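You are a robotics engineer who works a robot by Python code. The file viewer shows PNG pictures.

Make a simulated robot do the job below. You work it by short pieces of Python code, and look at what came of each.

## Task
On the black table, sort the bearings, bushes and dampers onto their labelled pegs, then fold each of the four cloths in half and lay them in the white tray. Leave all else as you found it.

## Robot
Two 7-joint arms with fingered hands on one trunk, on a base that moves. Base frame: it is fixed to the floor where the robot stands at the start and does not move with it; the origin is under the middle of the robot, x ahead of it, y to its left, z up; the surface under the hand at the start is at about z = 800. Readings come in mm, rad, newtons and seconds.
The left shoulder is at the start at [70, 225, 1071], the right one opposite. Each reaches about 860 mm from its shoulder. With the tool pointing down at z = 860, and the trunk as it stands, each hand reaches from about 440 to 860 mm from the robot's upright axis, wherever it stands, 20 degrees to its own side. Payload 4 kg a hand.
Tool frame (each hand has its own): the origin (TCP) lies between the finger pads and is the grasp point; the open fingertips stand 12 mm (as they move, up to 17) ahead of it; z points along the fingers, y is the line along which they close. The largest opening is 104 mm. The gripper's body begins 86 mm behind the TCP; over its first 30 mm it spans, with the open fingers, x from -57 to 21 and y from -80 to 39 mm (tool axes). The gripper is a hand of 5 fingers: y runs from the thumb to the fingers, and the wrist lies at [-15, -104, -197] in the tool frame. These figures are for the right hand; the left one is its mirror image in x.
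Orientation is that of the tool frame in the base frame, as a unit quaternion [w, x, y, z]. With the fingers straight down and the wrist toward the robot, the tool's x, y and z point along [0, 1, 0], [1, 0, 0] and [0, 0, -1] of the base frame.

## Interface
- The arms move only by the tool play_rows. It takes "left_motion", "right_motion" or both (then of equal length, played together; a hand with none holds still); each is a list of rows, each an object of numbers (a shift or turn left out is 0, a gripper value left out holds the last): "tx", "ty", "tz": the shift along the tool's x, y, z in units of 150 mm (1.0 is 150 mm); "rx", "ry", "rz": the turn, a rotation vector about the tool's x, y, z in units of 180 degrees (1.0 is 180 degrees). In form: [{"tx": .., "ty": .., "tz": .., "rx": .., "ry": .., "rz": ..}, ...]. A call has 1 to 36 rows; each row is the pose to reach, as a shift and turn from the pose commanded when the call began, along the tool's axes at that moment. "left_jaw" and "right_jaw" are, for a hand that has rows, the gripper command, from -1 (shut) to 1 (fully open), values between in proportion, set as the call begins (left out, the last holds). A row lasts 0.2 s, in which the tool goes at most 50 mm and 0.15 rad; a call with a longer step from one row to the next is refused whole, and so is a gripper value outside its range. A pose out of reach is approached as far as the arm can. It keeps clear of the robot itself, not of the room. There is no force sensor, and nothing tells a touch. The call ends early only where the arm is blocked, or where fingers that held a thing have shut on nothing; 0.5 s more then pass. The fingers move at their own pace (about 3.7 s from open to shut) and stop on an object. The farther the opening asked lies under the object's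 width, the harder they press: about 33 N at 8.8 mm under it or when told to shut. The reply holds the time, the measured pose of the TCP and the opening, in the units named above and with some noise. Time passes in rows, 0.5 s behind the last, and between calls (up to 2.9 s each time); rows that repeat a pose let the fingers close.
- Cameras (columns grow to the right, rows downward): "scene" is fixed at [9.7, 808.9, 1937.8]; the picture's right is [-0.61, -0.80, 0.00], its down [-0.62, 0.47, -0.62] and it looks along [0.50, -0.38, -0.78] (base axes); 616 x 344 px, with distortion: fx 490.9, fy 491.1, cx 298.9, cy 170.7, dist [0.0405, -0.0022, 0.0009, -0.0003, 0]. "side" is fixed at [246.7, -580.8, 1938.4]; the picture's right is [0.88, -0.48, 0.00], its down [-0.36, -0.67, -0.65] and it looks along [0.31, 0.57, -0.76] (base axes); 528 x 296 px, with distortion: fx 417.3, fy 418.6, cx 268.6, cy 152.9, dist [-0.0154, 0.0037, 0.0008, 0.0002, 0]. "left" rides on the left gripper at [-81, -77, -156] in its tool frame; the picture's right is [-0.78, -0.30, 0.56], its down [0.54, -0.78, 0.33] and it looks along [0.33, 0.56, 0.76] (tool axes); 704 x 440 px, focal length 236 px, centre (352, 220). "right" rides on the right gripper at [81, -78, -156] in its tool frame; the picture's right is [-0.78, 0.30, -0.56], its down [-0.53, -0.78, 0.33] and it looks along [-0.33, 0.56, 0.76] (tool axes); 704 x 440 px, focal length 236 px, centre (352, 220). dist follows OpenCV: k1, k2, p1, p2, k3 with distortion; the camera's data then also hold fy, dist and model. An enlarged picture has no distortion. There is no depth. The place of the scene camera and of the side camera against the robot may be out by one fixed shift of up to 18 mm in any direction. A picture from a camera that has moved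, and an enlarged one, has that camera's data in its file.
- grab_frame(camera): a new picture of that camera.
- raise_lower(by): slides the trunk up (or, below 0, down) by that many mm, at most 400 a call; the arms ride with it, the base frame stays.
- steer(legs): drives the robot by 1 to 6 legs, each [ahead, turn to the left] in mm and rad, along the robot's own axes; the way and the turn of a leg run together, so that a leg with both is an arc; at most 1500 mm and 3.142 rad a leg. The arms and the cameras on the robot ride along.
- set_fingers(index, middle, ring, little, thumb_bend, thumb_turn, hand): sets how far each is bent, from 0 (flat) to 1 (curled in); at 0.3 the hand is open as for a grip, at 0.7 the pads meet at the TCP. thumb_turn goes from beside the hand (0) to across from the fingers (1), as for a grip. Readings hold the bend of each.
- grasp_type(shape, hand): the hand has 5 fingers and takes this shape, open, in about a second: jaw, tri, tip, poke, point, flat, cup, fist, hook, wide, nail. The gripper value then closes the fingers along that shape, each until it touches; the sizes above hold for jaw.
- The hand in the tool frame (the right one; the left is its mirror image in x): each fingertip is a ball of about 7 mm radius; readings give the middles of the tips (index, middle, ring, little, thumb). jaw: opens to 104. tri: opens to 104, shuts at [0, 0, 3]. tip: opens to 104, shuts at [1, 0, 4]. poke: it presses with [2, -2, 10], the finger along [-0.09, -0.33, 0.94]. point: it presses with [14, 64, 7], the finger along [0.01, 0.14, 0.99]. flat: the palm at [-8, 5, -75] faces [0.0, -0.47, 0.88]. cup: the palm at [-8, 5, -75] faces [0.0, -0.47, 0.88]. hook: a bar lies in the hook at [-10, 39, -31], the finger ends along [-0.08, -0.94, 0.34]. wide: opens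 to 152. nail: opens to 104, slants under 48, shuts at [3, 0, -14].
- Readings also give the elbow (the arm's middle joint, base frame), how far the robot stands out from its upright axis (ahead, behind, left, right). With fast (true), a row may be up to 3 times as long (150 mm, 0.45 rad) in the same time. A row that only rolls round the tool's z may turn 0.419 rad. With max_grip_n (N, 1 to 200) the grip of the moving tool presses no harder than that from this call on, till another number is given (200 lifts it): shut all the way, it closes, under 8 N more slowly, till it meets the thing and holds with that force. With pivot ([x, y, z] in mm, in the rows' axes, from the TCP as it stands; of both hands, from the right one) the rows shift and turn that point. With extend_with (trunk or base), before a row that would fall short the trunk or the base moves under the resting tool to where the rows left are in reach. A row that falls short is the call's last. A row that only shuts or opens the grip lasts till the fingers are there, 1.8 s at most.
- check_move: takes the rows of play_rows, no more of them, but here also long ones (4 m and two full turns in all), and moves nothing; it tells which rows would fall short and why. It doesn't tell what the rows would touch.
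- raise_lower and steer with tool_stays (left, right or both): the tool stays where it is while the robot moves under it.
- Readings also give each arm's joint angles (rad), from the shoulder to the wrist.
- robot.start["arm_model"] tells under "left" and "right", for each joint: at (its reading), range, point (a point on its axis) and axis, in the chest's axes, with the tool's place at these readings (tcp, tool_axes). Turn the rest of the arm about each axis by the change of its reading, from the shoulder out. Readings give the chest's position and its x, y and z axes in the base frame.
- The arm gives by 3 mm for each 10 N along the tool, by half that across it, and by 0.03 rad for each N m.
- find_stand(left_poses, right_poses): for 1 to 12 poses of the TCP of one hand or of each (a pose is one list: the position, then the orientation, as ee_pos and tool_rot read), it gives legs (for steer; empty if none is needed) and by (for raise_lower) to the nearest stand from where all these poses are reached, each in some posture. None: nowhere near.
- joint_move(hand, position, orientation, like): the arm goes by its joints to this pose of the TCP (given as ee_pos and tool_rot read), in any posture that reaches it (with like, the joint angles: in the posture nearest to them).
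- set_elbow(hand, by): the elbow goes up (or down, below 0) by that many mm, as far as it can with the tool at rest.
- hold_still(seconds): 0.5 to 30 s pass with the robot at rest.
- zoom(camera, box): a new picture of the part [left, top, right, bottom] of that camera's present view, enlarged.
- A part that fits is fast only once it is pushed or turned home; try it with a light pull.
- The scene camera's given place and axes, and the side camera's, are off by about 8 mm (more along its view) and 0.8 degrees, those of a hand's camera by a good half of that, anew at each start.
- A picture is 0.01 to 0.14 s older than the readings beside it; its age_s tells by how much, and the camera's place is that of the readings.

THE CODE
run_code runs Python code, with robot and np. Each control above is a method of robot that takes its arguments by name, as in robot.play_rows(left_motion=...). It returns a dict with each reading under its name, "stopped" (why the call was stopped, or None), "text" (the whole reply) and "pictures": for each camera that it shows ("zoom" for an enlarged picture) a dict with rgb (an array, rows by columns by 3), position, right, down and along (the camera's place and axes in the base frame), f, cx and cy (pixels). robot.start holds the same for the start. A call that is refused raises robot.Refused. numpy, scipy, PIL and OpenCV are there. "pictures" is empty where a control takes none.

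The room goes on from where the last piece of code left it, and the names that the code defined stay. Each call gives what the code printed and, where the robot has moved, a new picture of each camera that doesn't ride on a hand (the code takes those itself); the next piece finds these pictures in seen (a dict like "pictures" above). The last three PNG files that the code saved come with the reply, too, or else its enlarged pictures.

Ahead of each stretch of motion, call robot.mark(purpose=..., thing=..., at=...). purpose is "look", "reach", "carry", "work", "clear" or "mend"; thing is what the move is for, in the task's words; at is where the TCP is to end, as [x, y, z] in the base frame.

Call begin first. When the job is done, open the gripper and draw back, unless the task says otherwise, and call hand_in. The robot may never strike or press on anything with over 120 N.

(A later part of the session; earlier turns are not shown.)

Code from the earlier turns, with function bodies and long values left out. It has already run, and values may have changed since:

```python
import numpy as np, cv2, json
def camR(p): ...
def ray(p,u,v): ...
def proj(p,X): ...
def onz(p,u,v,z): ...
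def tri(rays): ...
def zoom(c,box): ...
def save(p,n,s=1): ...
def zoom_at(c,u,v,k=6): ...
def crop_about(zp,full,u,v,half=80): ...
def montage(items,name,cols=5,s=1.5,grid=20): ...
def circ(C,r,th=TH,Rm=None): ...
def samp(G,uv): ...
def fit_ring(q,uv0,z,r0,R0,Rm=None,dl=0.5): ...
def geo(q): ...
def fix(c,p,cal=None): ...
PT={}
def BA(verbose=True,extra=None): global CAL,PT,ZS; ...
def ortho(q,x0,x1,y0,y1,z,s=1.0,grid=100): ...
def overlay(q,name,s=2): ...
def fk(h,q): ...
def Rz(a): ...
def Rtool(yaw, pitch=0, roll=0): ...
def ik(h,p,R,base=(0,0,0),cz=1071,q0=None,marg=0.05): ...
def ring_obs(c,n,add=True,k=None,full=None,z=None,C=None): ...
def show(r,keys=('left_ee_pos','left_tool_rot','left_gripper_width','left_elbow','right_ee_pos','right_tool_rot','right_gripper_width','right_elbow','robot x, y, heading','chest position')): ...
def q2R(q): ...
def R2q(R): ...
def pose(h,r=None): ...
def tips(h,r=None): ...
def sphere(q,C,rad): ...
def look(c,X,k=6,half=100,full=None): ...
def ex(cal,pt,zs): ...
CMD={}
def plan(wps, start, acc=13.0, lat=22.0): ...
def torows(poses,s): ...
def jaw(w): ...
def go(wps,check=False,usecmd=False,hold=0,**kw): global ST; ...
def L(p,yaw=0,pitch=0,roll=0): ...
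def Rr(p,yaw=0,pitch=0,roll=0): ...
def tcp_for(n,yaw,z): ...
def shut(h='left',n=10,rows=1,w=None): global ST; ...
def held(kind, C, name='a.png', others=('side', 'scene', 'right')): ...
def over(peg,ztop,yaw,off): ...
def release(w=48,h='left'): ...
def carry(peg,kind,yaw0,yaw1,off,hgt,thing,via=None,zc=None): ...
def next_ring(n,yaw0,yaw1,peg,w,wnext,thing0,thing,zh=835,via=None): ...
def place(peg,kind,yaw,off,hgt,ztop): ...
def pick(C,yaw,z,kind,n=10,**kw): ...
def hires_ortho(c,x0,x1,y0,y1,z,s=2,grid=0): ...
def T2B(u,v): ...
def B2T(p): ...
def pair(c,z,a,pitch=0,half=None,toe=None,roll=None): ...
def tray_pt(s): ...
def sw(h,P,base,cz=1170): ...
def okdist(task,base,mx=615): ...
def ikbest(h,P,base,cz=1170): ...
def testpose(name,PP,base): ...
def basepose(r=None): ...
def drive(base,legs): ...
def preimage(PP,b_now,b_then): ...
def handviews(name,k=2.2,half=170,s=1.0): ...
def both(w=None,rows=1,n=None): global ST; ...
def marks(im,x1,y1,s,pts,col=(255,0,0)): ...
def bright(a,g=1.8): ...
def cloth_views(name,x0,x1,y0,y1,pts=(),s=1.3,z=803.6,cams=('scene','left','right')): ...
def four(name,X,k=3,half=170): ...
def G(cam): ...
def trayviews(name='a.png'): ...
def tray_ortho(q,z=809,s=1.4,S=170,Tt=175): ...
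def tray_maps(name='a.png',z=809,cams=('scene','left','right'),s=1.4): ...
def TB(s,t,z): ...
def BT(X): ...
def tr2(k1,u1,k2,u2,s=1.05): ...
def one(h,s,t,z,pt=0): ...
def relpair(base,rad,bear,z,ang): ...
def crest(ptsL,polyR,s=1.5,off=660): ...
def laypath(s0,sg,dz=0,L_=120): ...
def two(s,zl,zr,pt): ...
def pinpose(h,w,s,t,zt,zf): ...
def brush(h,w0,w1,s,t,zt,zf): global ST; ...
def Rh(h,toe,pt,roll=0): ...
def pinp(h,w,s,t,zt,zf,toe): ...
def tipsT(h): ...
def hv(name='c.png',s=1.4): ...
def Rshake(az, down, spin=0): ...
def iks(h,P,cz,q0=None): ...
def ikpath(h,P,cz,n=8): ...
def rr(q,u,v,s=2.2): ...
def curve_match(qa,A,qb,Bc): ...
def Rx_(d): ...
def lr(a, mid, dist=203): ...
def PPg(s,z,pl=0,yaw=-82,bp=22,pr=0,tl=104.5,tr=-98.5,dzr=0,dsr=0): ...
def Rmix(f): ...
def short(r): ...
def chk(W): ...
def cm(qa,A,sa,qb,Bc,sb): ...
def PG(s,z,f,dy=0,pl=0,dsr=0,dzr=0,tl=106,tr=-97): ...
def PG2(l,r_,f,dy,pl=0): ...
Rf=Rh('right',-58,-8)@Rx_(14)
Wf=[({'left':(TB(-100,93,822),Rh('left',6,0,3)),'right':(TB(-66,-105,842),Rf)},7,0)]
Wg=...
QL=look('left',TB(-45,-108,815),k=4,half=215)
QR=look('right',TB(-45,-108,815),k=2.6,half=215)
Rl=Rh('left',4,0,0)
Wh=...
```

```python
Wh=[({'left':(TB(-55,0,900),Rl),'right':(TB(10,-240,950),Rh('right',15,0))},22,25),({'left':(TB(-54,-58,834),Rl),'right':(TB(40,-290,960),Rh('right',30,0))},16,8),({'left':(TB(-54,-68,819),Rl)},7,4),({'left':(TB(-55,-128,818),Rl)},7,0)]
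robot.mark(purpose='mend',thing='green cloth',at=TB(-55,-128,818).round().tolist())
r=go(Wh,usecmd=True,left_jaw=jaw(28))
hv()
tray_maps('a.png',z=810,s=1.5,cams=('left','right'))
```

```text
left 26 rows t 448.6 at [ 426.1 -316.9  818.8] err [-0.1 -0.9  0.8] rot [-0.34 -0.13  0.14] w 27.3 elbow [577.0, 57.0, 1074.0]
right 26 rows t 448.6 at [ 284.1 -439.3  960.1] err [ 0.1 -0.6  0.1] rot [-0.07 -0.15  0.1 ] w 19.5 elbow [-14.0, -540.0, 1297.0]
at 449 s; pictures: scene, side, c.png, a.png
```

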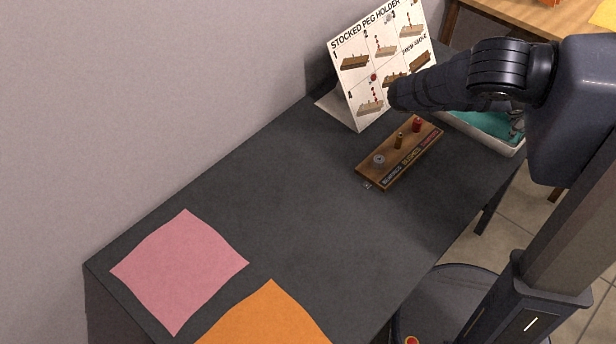

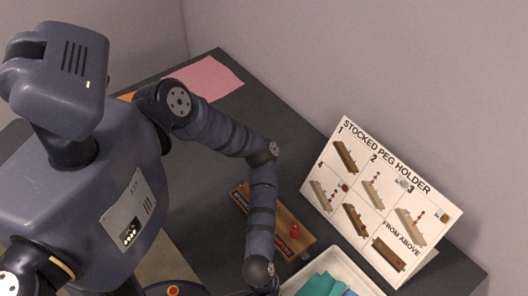

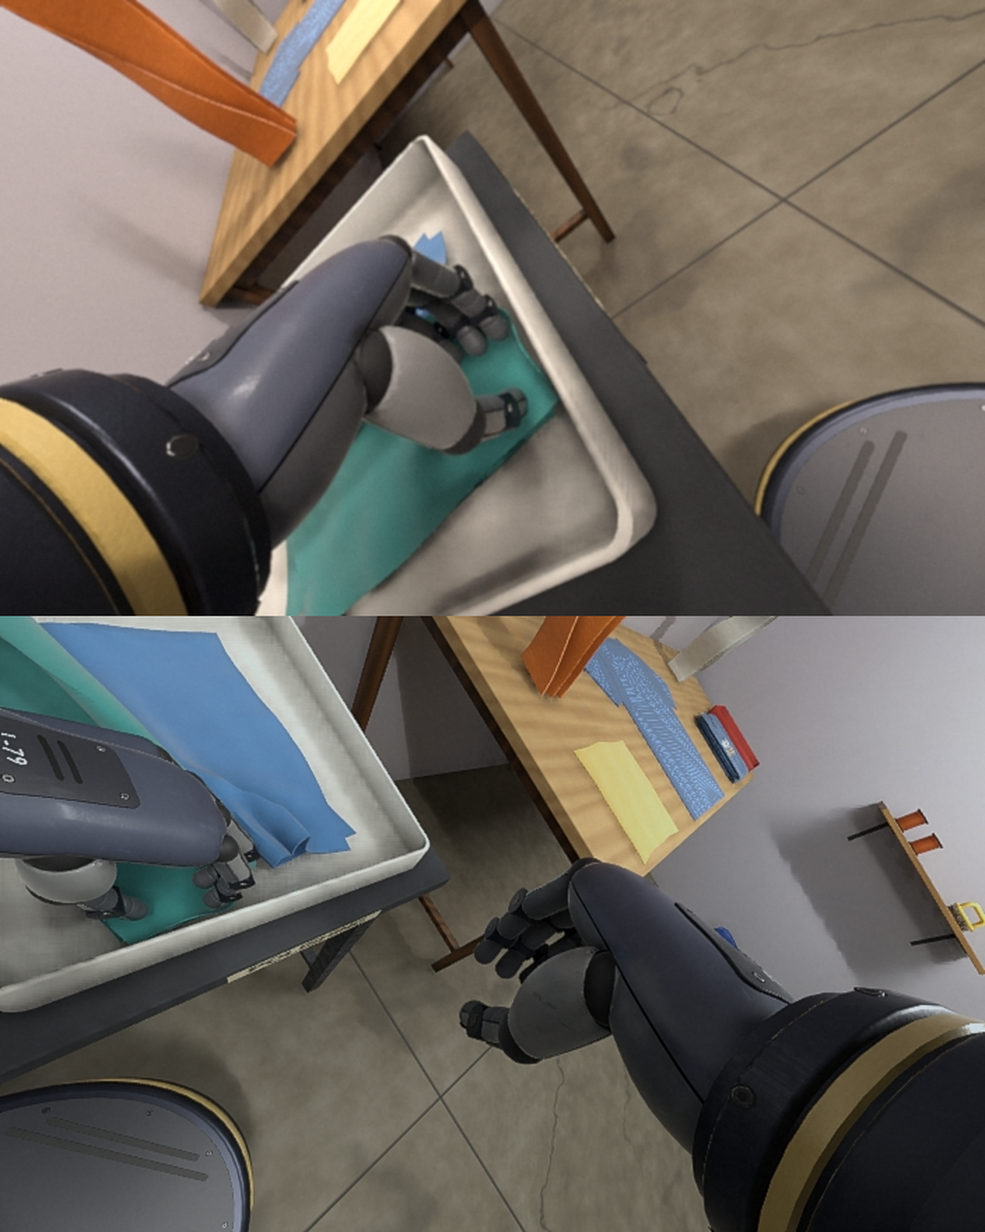

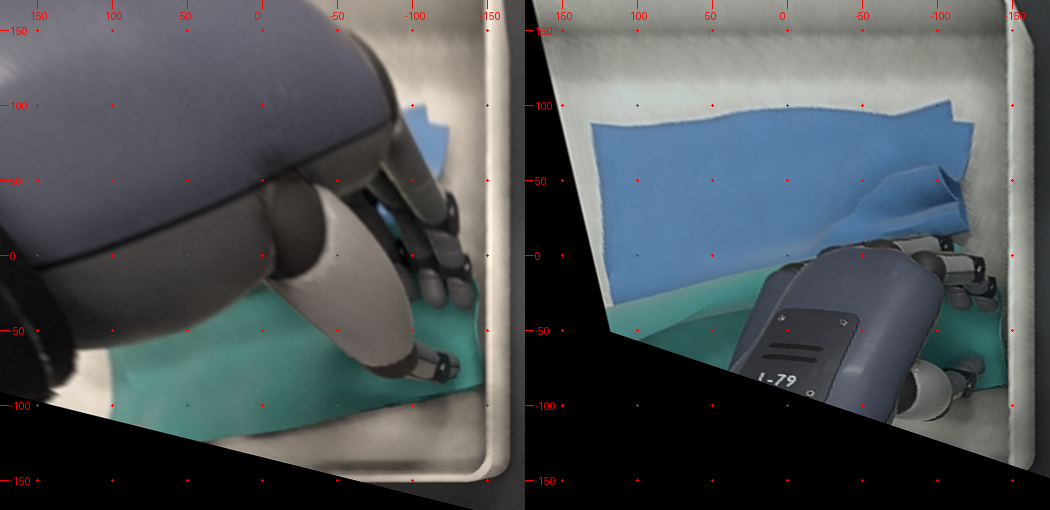

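```python
robot.mark(purpose='clear',thing='green cloth',at=TB(-40,-20,960).round().tolist())
r=go([({'left':(TB(-55,-126,845),Rl)},8,12),({'left':(TB(-40,-20,960),Rh('left',-5,0,0))},20,0)],usecmd=True)
hv()
tray_maps('a.png',z=810,s=1.5,cams=('scene','left','right'))
save(fix('side',zoom('side',[262,230,372,296])),'b.png',1.5)
```

```text
left 12 rows t 451.8 at [ 534.6 -311.7  961.2] err [-0.5 -0.4  1.2] rot [-0.2  -0.26 -0.11] w 27.3 elbow [639.0, 81.0, 1148.0]
at 452 s; pictures: scene, side, c.png, a.png, b.png
```

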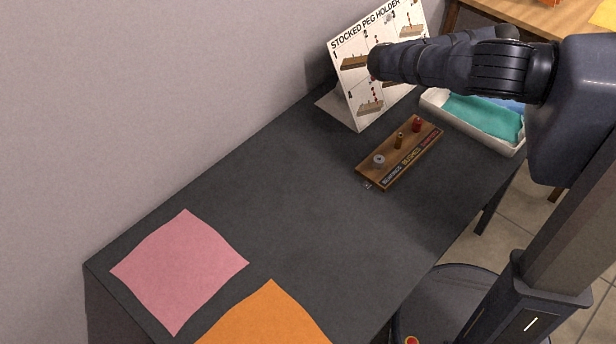

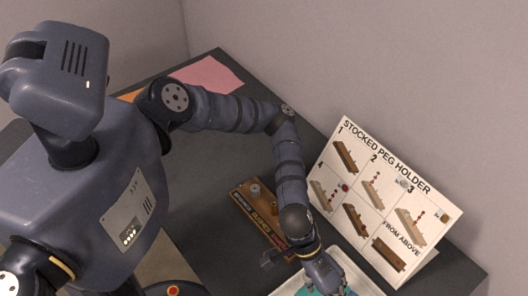

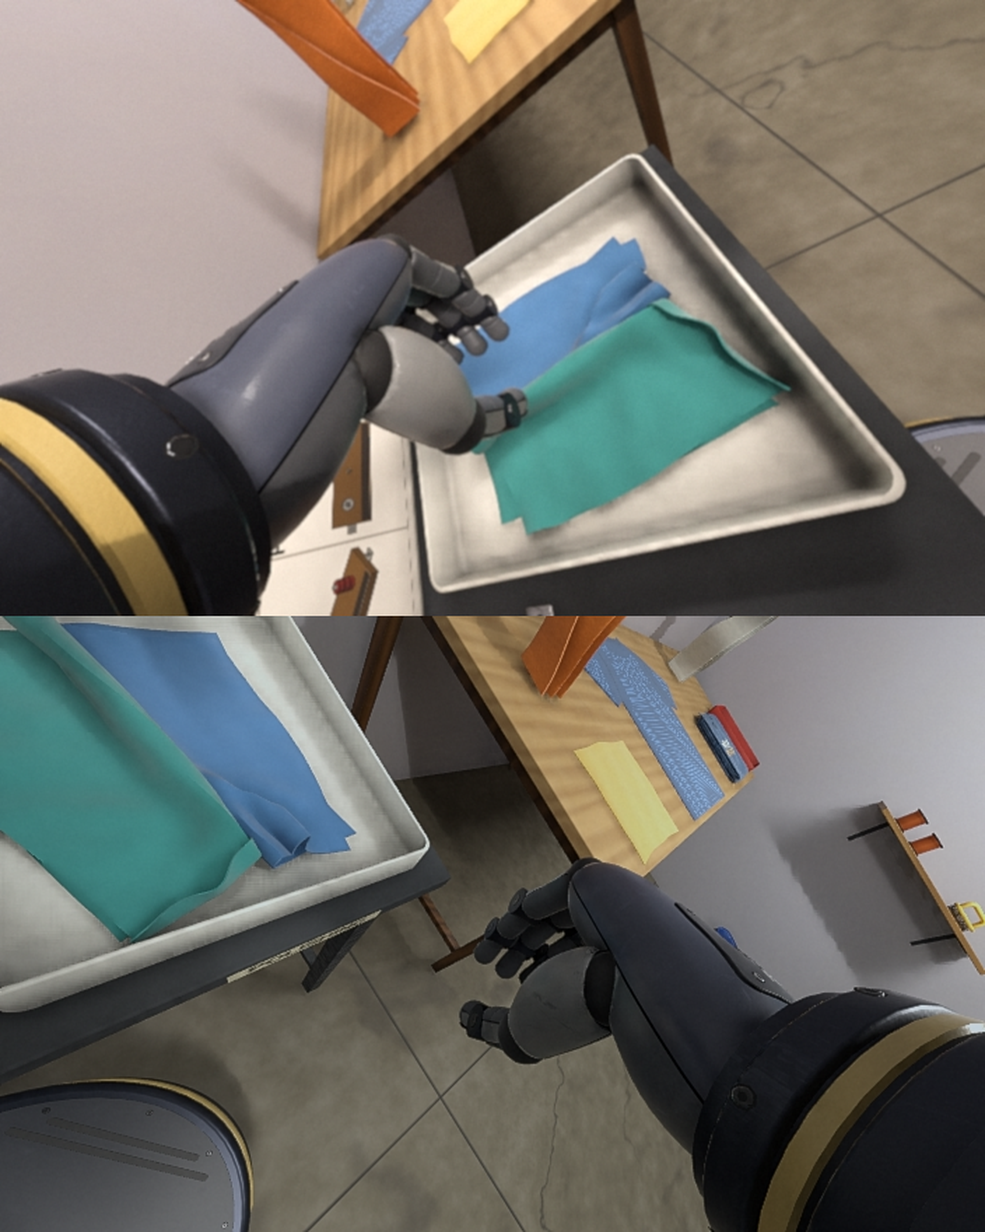

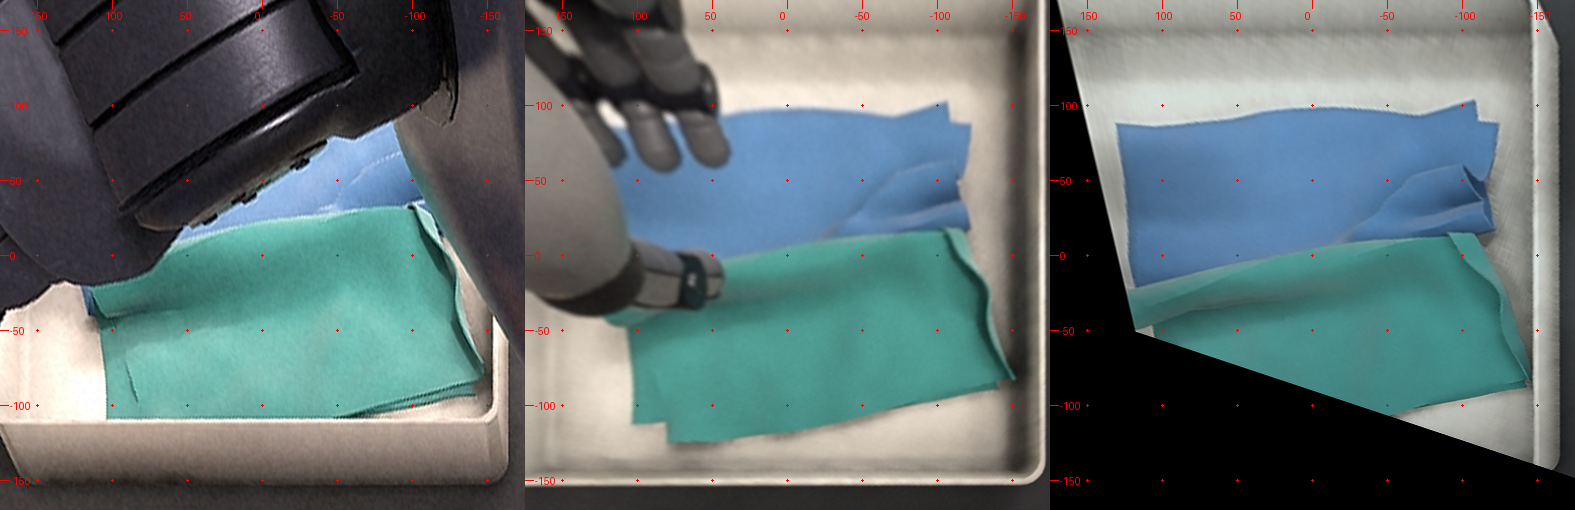

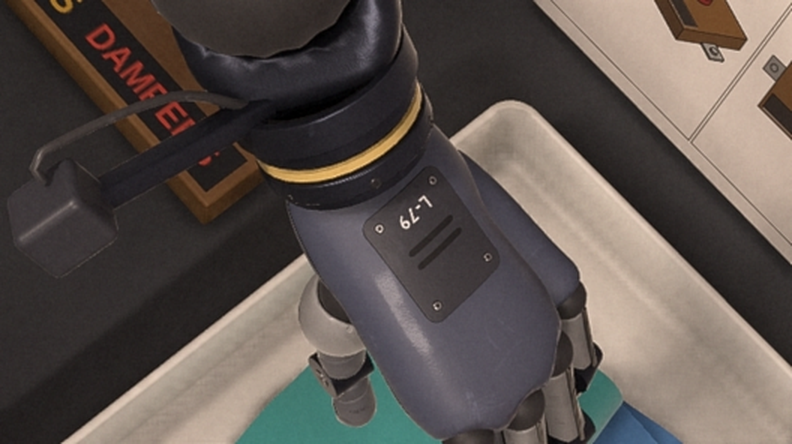

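```python
robot.mark(purpose='mend',thing='green cloth',at=TB(-84,66,820).round().tolist())
r=go([(one('left',-92,46,845,-10),16,10),(one('left',-92,46,820.2,-10),7,1),(one('left',-84,65,820.2,-10),5,0)],usecmd=True)
r=go([(one('left',-84,65,845,-10),8,12),({'left':(TB(-40,20,960),Rh('left',0,0,0))},20,0)],usecmd=True)
hv()
tray_maps('a.png',z=810,s=1.5,cams=('scene','left','right'))
```

```text
left 17 rows t 455.6 at [ 611.  -253.5  821.1] err [ 0.2 -0.9  0.9] rot [-0.29 -0.1  -0.01] w 28.5 elbow [641.0, 103.0, 1153.0]
left 11 rows t 458.3 at [ 573.9 -305.   960.8] err [-0.6 -1.   0.8] rot [-0.35  0.08  0.15] w 28.5 elbow [651.0, 101.0, 1172.0]
at 458 s; pictures: scene, side, c.png, a.png
```

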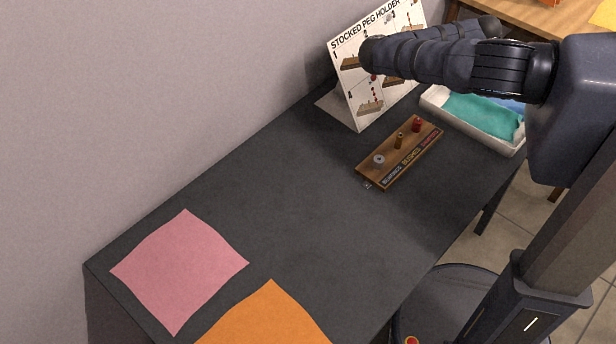

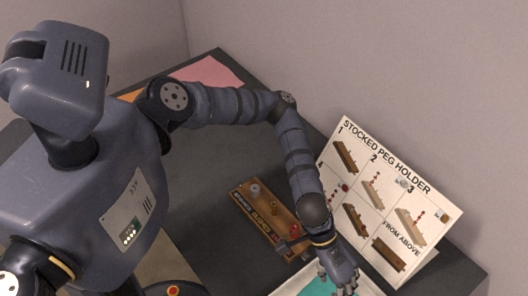

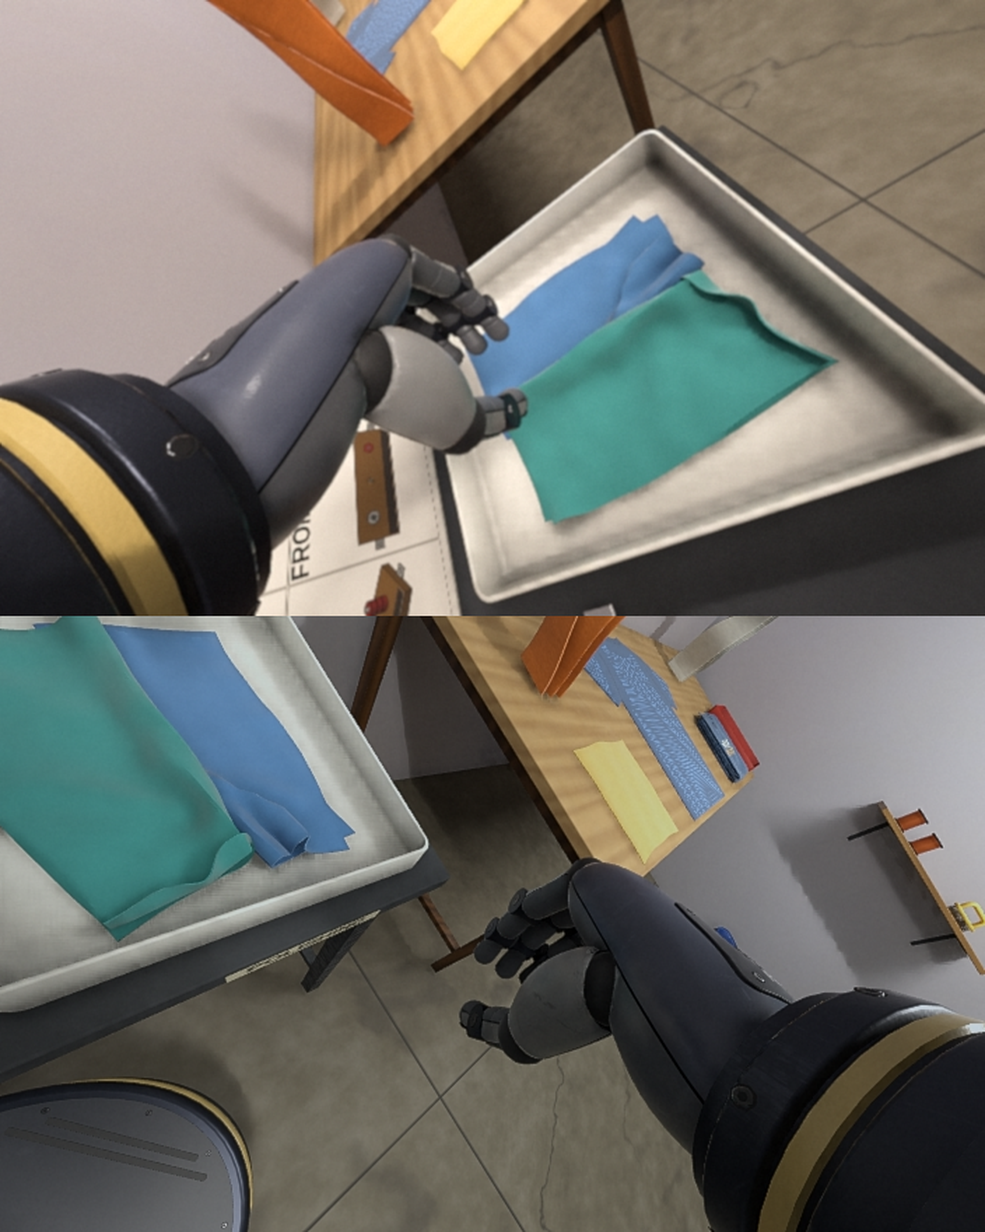

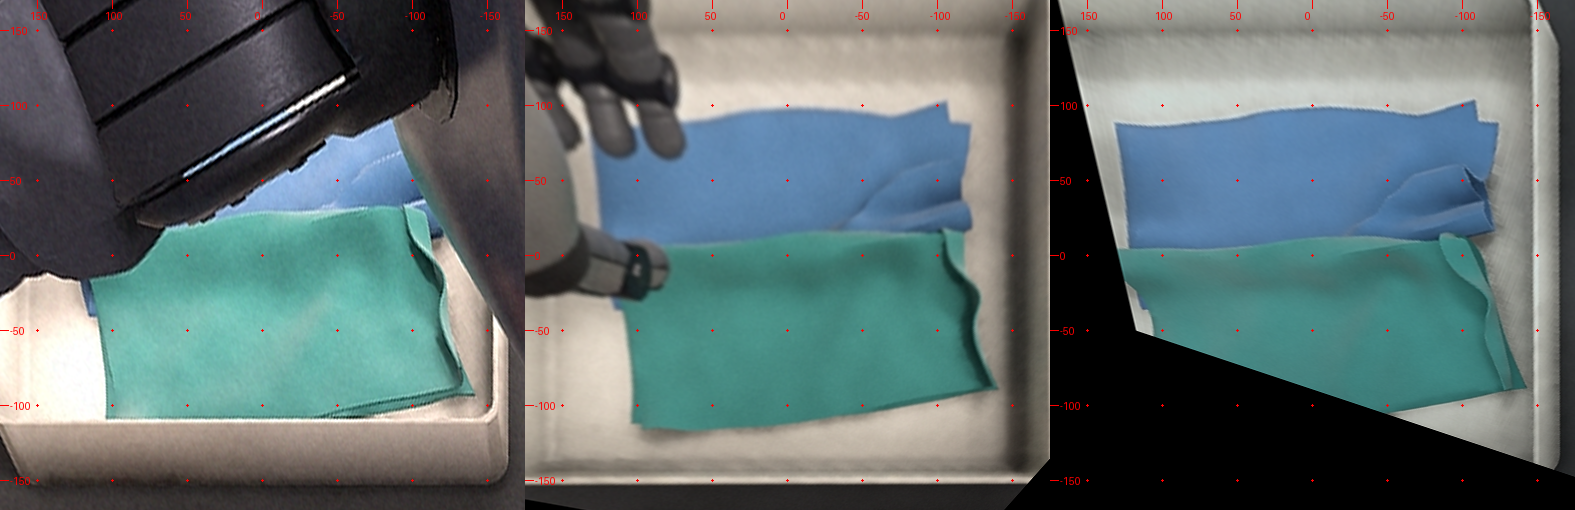

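```python
def edgepose(mid,a,w,zt,zf,half=100,toe=8,back=8,dz=0):
    # thumbs 'back' mm outside the edge whose middle is mid; a = direction into the cloth
    out={}
    for h,sg in(('left',1),('right',-1)):
        th=np.array([0,-(w/2+8),2.4]); fi=np.array([sg*11,w/2+7,4.4]); best=None
        for pt in np.linspace(-15,15,121):
            R=pair(mid,0,a,pt,toe=toe)[h][1]; e=abs((R@(fi-th))[2]-(zf-zt))
            if best is None or e<best[0]: best=(e,R)
        R=best[1]; T_=np.r_[mid[0],mid[1],zt+dz]+Rz(a)@np.array([-back,sg*half,0]); out[h]=(T_-R@th,R)
    return out
omid=(PT['oNR'][:2]+PT['oFR'][:2])/2; oa=96.2
b0=basepose(); b1=np.array([b0[0],b0[1],68.])
E=edgepose(omid,oa,32,808,807.5)
for h in E:
    q,e,el,m=ikbest(h,E[h],b1,1316); print(h,E[h][0].round(),q.round(2),round(e,1),round(m,2),el.round())
C=edgepose(omid-70*np.array([np.cos(np.radians(68)),np.sin(np.radians(68))]),oa-8,32,808,807.5,dz=175)
C0=preimage(C,b0,b1); print({h:(C0[h][0].round(),np.linalg.norm(C0[h][0][:2]-b0[:2]).round()) for h in C0})
print(chk([(C0,26,0)]))
```

```text
left [260. 543. 811.] [ 0.9   0.38 -1.59  1.41  0.25 -1.26  1.73] 0.0 0.74 [ -45.  404. 1120.]
right [452. 564. 811.] [ 0.81  0.26 -1.09  0.91  0.92 -0.63 -0.11] 0.0 0.66 [ 530.  168. 1101.]
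{'left': (array([ 549., -320.,  986.]), np.float64(512.0)), 'right': (array([ 458., -490.,  986.]), np.float64(574.0))}
(11, 'every row is in reach')
at 458 s; pictures: scene, side
```

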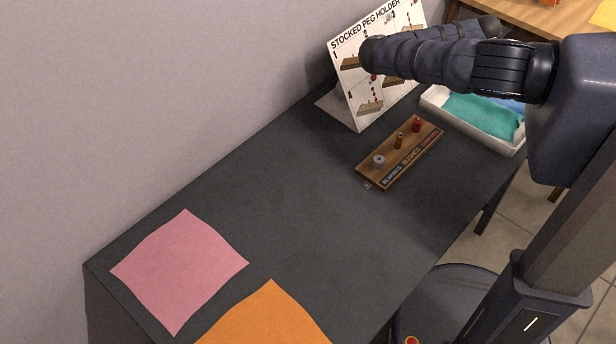

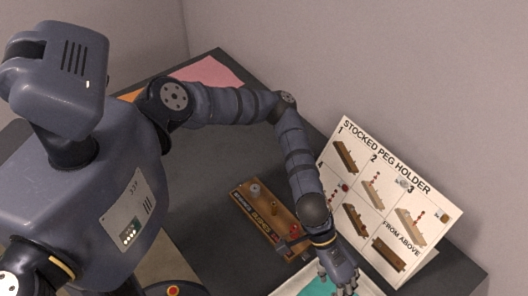

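```python
robot.mark(purpose='reach',thing='orange cloth',at=E['left'][0].round().tolist())
r=go([(C0,26,0)],usecmd=True,left_jaw=jaw(32),right_jaw=jaw(32))
ST=robot.steer(legs=[[0,float(np.radians(68-b0[2]))]]); show(ST); print(basepose()); CMD.clear()
H=edgepose(omid,oa,32,808,807.5,dz=55); print(chk([(H,22,0)]))
r=go([(H,22,0)])
cloth_views('a.png',180,520,470,830,pts=[PT[k] for k in('oNL','oNR','oFL','oFR')],s=1.5)
hv()
```

```text
left 11 rows t 461.0 at [ 549.8 -320.   986.7] err [ 0.4 -0.4  0.6] rot [-0.29 -0.31  0.31] w 31.9 elbow [615.0, 25.0, 1124.0]
right 11 rows t 461.0 at [ 457.7 -490.7  987.2] err [-0.  -0.9  1.1] rot [-0.25 -0.32  0.2 ] w 29.1 elbow [93.0, -533.0, 1344.0]
t 466.5 stopped None {'left_ee_pos': [223.1, 494.6, 987.3], 'left_tool_rot': [0.0, 0.071, 0.997, 0.018], 'left_gripper_width': 31.9, 'left_elbow': [-112.0, 392.0, 1124.0], 'right_ee_pos': [416.2, 493.9, 987.2], 'right_tool_rot': [0.002, -0.069, 0.997, 0.019], 'right_gripper_width': 29.1, 'right_elbow': [626.0, 192.0, 1344.0], 'robot x, y, heading': [143.6, -6.7, 1.213], 'chest position': [141.5, -10.4, 1319.7]}
[141.5       -10.4        69.4446254]
(8, 'every row is in reach')
left 8 rows t 468.7 at [259.6 543.2 866. ] err [ 0.1 -0.3 -0.1] rot [-0.13  0.24 -0.03] w 31.9 elbow [-60.0, 371.0, 1090.0]
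right 8 rows t 468.7 at [452.  564.4 866.1] err [ 0.3  0.  -0. ] rot [-0.25 -0.11 -0.31] w 29.4 elbow [574.0, 233.0, 1255.0]
at 469 s; pictures: scene, side, a.png, c.png
```

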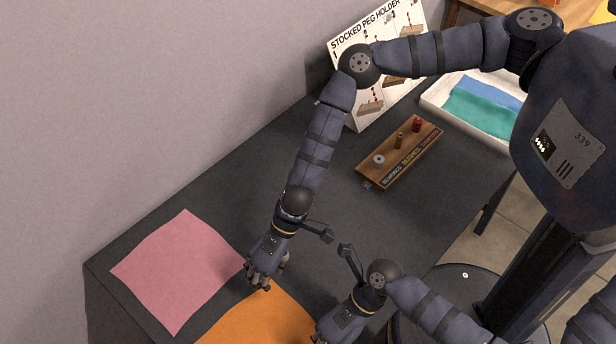

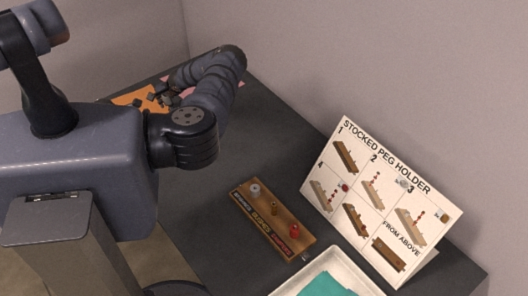

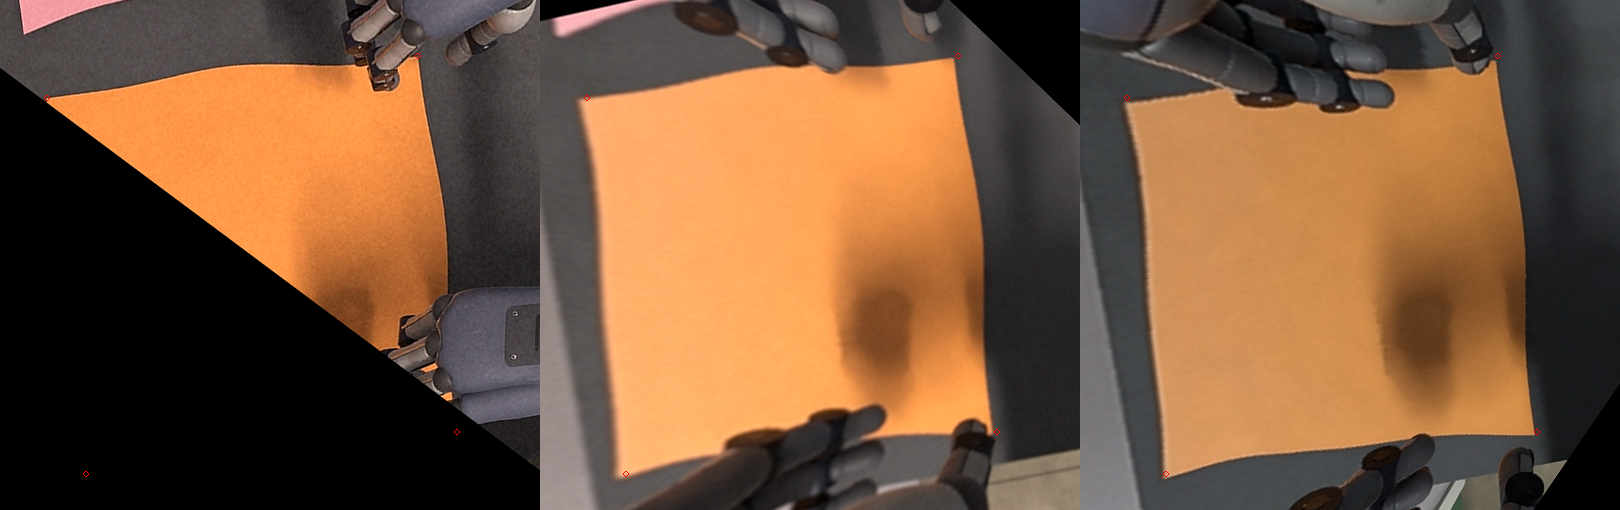

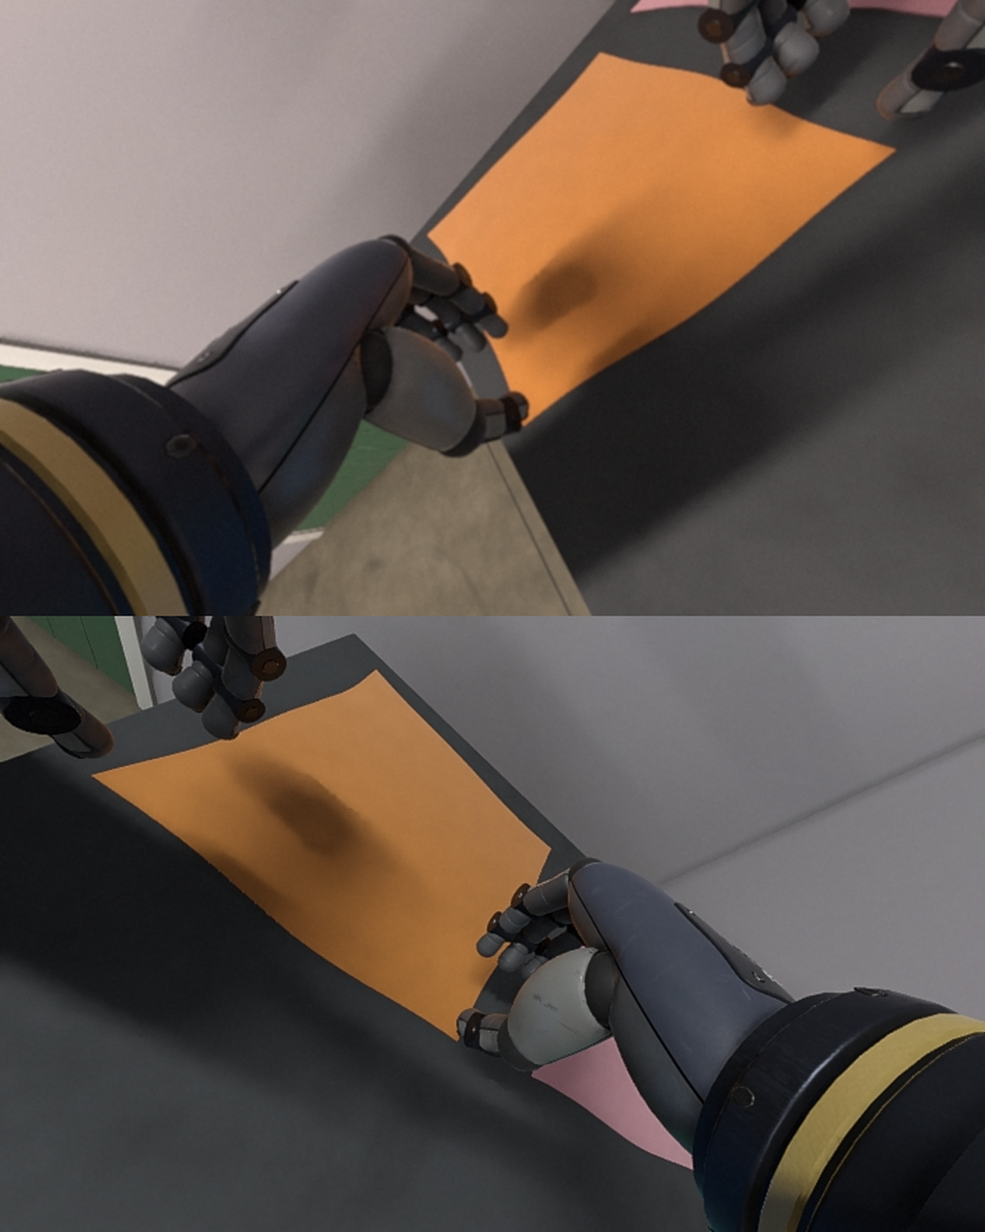

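```python
def tipsB(h):
    p,R=pose(h); return np.array([p+R@l for l in np.array(ST[h+'_fingertips'])]).round(1)[[0,1,4]].tolist()
E=edgepose(omid,oa,32,808,807.3,back=6)
robot.mark(purpose='reach',thing='orange cloth',at=E['left'][0].round().tolist())
r=go([(edgepose(omid,oa,32,808,807.3,back=6,dz=10),12,3),(E,4,0)],usecmd=True,right_jaw=jaw(34))
for h in E: print(h,tipsB(h))
robot.mark(purpose='work',thing='orange cloth',at=E['left'][0].round().tolist())
r=go([(edgepose(omid,oa,14,808,807.3,back=6),2.8,0)],usecmd=True,left_jaw=jaw(14),right_jaw=jaw(14))
for h in E: print(h,tipsB(h))
montage([('L from R',look('right',pose('left')[0],k=4,half=215)),('R from L',look('left',pose('right')[0],k=4,half=215))],'a.png',cols=2,s=1.6)
hv()
```

```text
left 7 rows t 470.6 at [260.1 545.3 813.5] err [ 0.8 -0.2  2.5] rot [ 0.12  0.04 -0.03] w 32.5 elbow [-49.0, 358.0, 1077.0]
right 7 rows t 470.6 at [452.  566.4 813.5] err [0.5 0.  2.5] rot [ 0.01 -0.2  -0.42] w 32.5 elbow [553.0, 230.0, 1202.0]
left [[267.0, 568.1, 810.0], [250.0, 569.3, 810.3], [257.6, 521.4, 809.8]]
right [[439.7, 588.4, 809.6], [456.9, 591.2, 810.1], [458.4, 541.8, 809.7]]
left 4 rows t 471.9 at [258.7 536.7 811.4] err [-0.3  0.3  0.4] rot [-0.19  0.04 -0.03] w 13.9 elbow [-53.0, 356.0, 1076.0]
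right 4 rows t 471.9 at [453.4 557.2 811.7] err [-0.3 -0.4  0.7] rot [-0.31 -0.11 -0.29] w 12.1 elbow [565.0, 217.0, 1195.0]
left [[264.7, 546.3, 810.0], [248.1, 545.7, 811.5], [259.6, 535.9, 812.9]]
right [[445.7, 565.4, 809.0], [461.7, 571.3, 808.7], [455.1, 550.1, 811.1]]
at 472 s; pictures: scene, side, a.png, c.png
```

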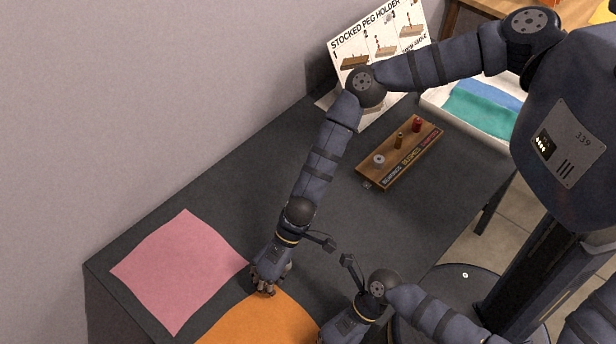

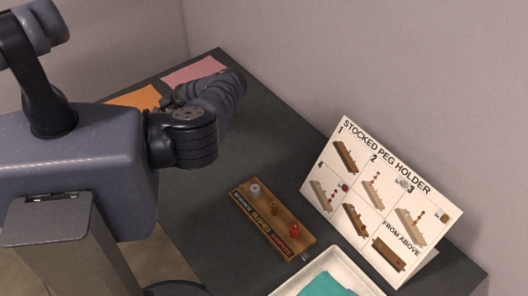

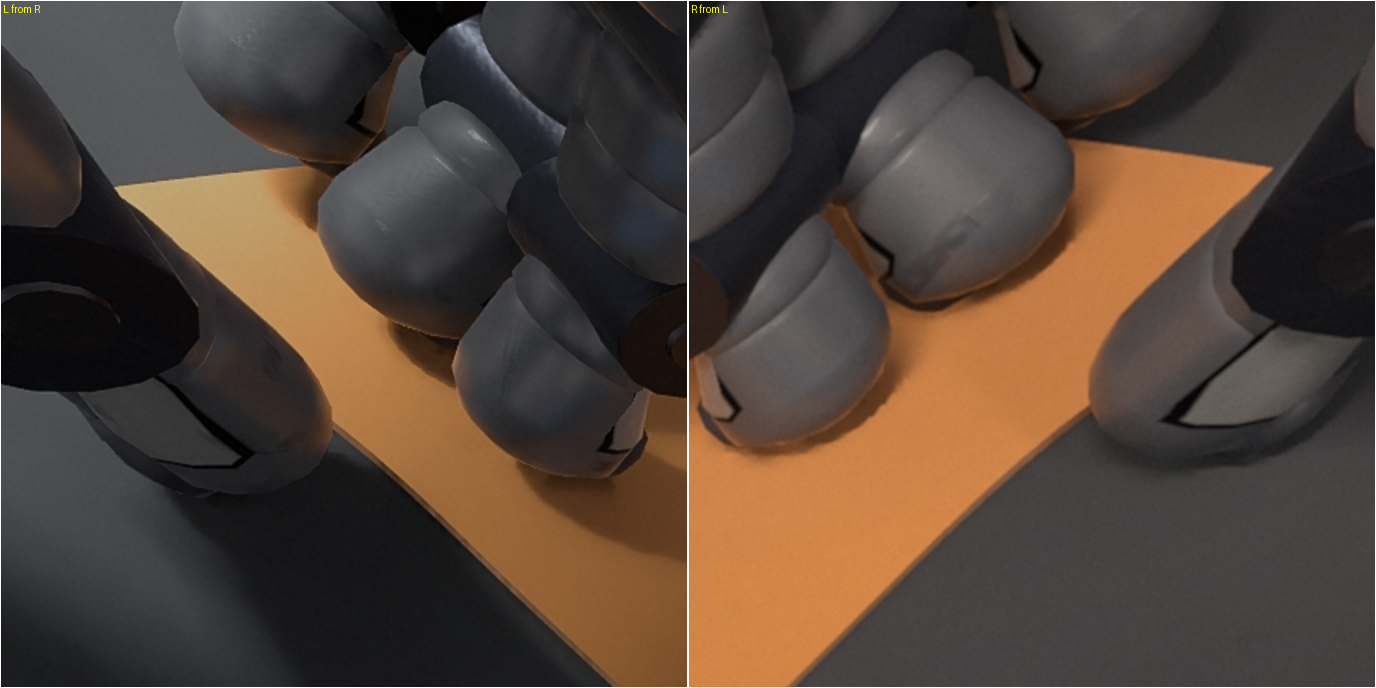

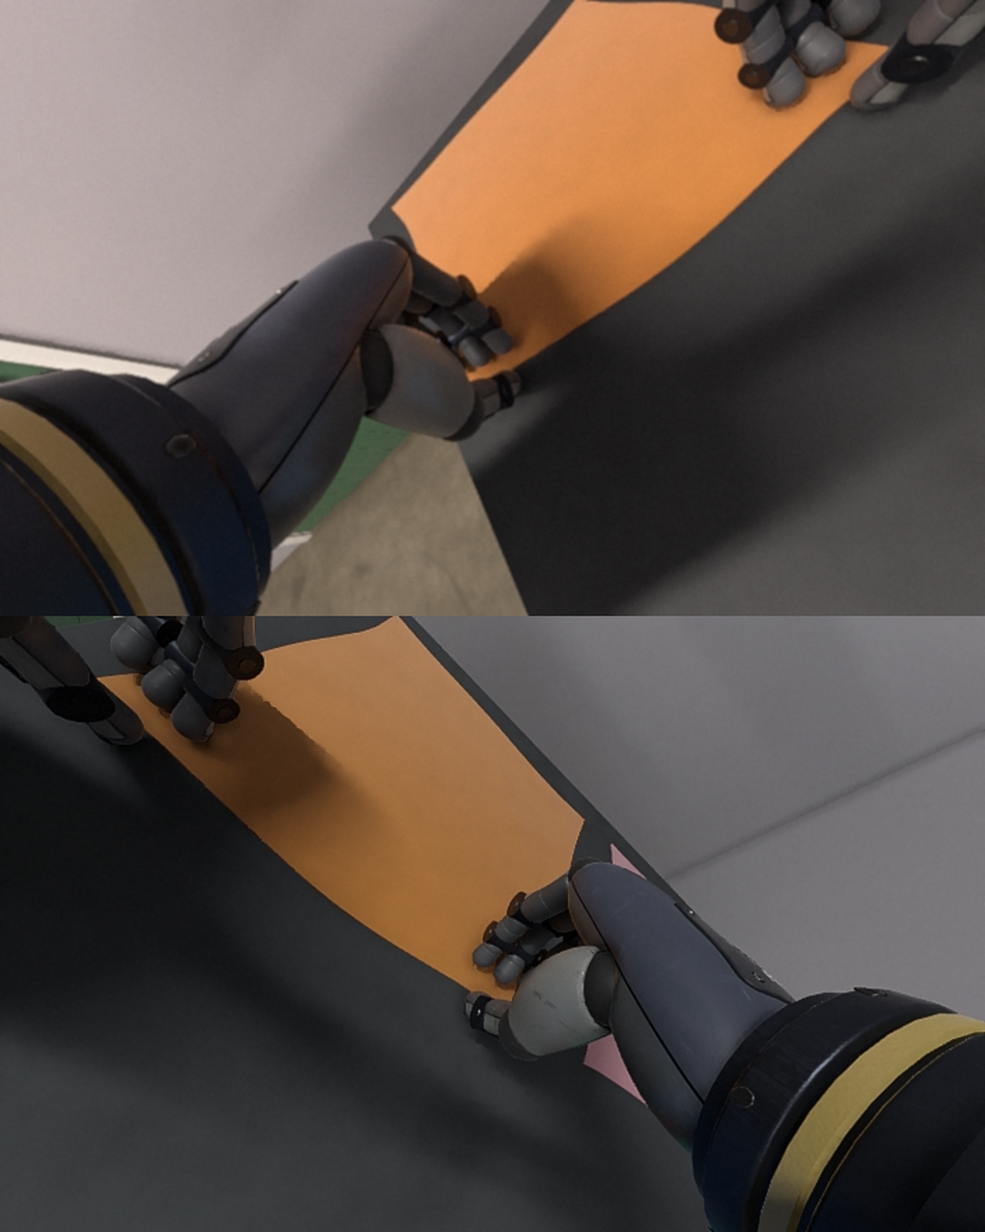

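```python
cloth_views('a.png',180,520,470,830,pts=[PT[k] for k in('oNL','oNR','oFL','oFR')],s=1.5)
print({k:ST[k] for k in ST if 'bend' in k or 'tips' in k})
```

```text
{'left_bend': [0.7, 0.7, 0.68, 0.68, 0.78, 1.0], 'left_fingertips': [[-5.7, 9.7, 1.8], [10.9, 8.7, 0.3], [27.9, 9.9, -0.1], [43.1, 12.6, -11.5], [-0.9, -0.7, -1.5]], 'right_bend': [0.7, 0.67, 0.67, 0.67, 0.66, 1.0], 'right_fingertips': [[5.5, 9.7, 3.0], [-11.4, 11.6, 3.5], [-28.1, 10.9, 1.4], [-43.6, 14.1, -12.0], [0.1, -7.3, 0.3]]}
at 472 s; pictures: a.png
```

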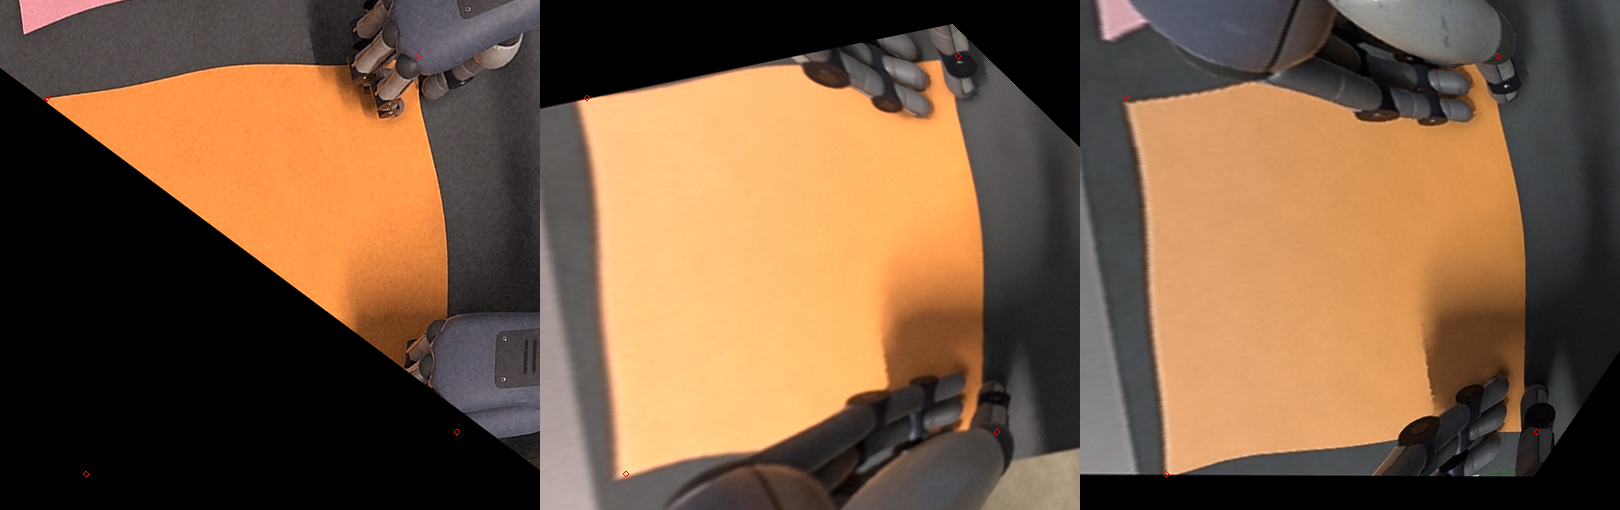

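```python
robot.mark(purpose='mend',thing='orange cloth',at=(E['left'][0]+[0,0,10]).round().tolist())
r=go([({h:(CMD[h][0]+[0,0,11],CMD[h][1]) for h in E},6,0)],usecmd=True)
for h in('left','right'):
    ST=robot.set_fingers(index=.3,middle=.3,ring=.3,little=.3,thumb_bend=.74,hand=h)
ST=robot.hold_still(seconds=0.5) if False else ST
print({k:ST[k] for k in ST if 'bend' in k or 'tips' in k})
montage([('L from R',look('right',pose('left')[0]+[0,25,0],k=2.2,half=215)),('R from L',look('left',pose('right')[0]+[0,25,0],k=2.2,half=215))],'a.png',cols=2,s=1.6)
```

```text
left 2 rows t 473.7 at [258.6 536.9 822. ] err [-0.4  0.5 -0. ] rot [-0.19  0.15 -0.03] w 13.9 elbow [-56.0, 359.0, 1078.0]
right 2 rows t 473.7 at [453.9 557.6 821.9] err [ 0.2  0.  -0.1] rot [-0.31 -0.11 -0.29] w 12.4 elbow [571.0, 215.0, 1201.0]
{'left_bend': [0.31, 0.3, 0.3, 0.33, 0.76, 1.0], 'left_fingertips': [[-6.0, 58.1, 2.7], [11.2, 58.6, 3.9], [26.7, 58.7, 0.0], [43.5, 53.9, -18.6], [-2.5, -0.3, 0.1]], 'right_bend': [0.36, 0.36, 0.34, 0.42, 0.76, 1.0], 'right_fingertips': [[5.6, 50.7, 4.7], [-11.1, 50.3, 6.8], [-27.6, 54.2, 2.2], [-41.4, 48.2, -16.5], [1.5, -0.5, 0.0]]}
at 476 s; pictures: scene, side, a.png
```

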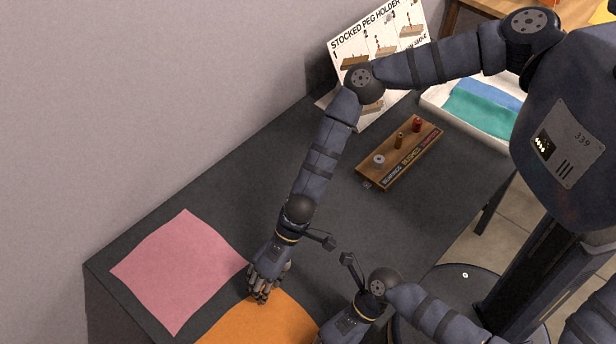

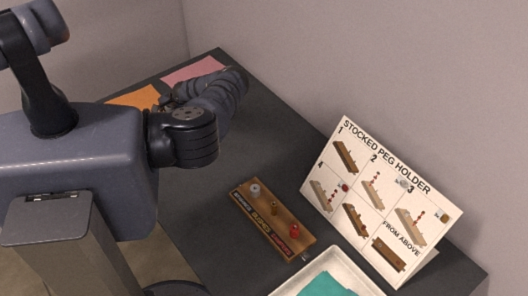

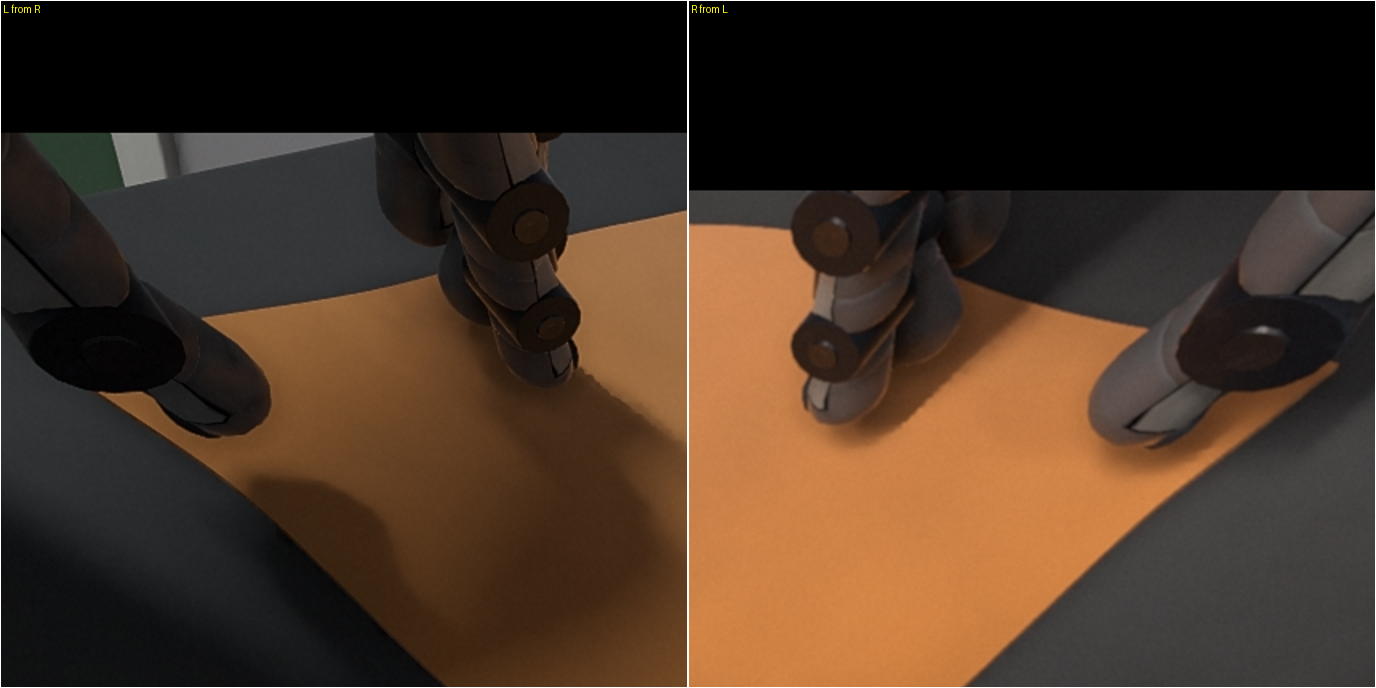

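```python
def edge2(mid,a,back,dz=0,half=100,toe=8,pt=2.8,zt=809):
    out={}
    for h,sg in(('left',1),('right',-1)):
        R=pair(mid,0,a,pt,toe=toe)[h][1]; out[h]=(np.r_[mid[0],mid[1],zt+dz]+Rz(a)@np.array([-back,sg*half,0]),R)
    return out
robot.mark(purpose='reach',thing='orange cloth',at=edge2(omid,oa,6)['left'][0].round().tolist())
r=go([(edge2(omid,oa,6,dz=9),8,3),(edge2(omid,oa,6),4,0)],usecmd=True)
for h in E: print(h,tipsB(h))
robot.mark(purpose='work',thing='orange cloth',at=edge2(omid,oa,6)['left'][0].round().tolist())
for h in('left','right'):
    ST=robot.set_fingers(index=.46,middle=.46,ring=.46,little=.4,hand=h)
print({k:ST[k] for k in ST if 'bend' in k or 'tips' in k or 'ee_pos' in k})
montage([('L from R',look('right',pose('left')[0]+[0,20,0],k=2.6,half=215)),('R from L',look('left',pose('right')[0]+[0,20,0],k=2.6,half=215))],'a.png',cols=2,s=1.6)
hv()
```

```text
left 5 rows t 477.8 at [257.6 521.1 810.1] err [-1.  -0.5  1.1] rot [ 0.2   0.11 -0.03] w 43.4 elbow [-57.0, 350.0, 1070.0]
right 5 rows t 477.8 at [457.7 542.3 809.8] err [ 0.3 -0.9  0.8] rot [-0.18  0.14 -0.29] w 43.1 elbow [579.0, 203.0, 1191.0]
left [[265.4, 579.0, 810.4], [248.3, 580.1, 809.3], [260.1, 520.7, 810.0]]
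right [[437.2, 598.1, 809.9], [454.1, 602.3, 808.6], [455.0, 542.6, 810.8]]
{'left_ee_pos': [257.7, 523.4, 810.9], 'left_bend': [0.46, 0.42, 0.46, 0.41, 0.77, 1.0], 'left_fingertips': [[-5.8, 38.4, 4.0], [10.7, 42.8, 3.5], [28.2, 39.1, 0.2], [43.3, 48.5, -13.9], [-2.5, -0.3, 0.1]], 'right_ee_pos': [456.8, 544.8, 810.9], 'right_bend': [0.44, 0.43, 0.46, 0.41, 0.74, 1.0], 'right_fingertips': [[5.5, 40.2, 3.6], [-10.3, 42.9, 4.3], [-28.1, 39.0, -0.5], [-42.3, 47.1, -13.8], [3.4, 0.0, 0.4]]}
at 480 s; pictures: scene, side, a.png, c.png
```

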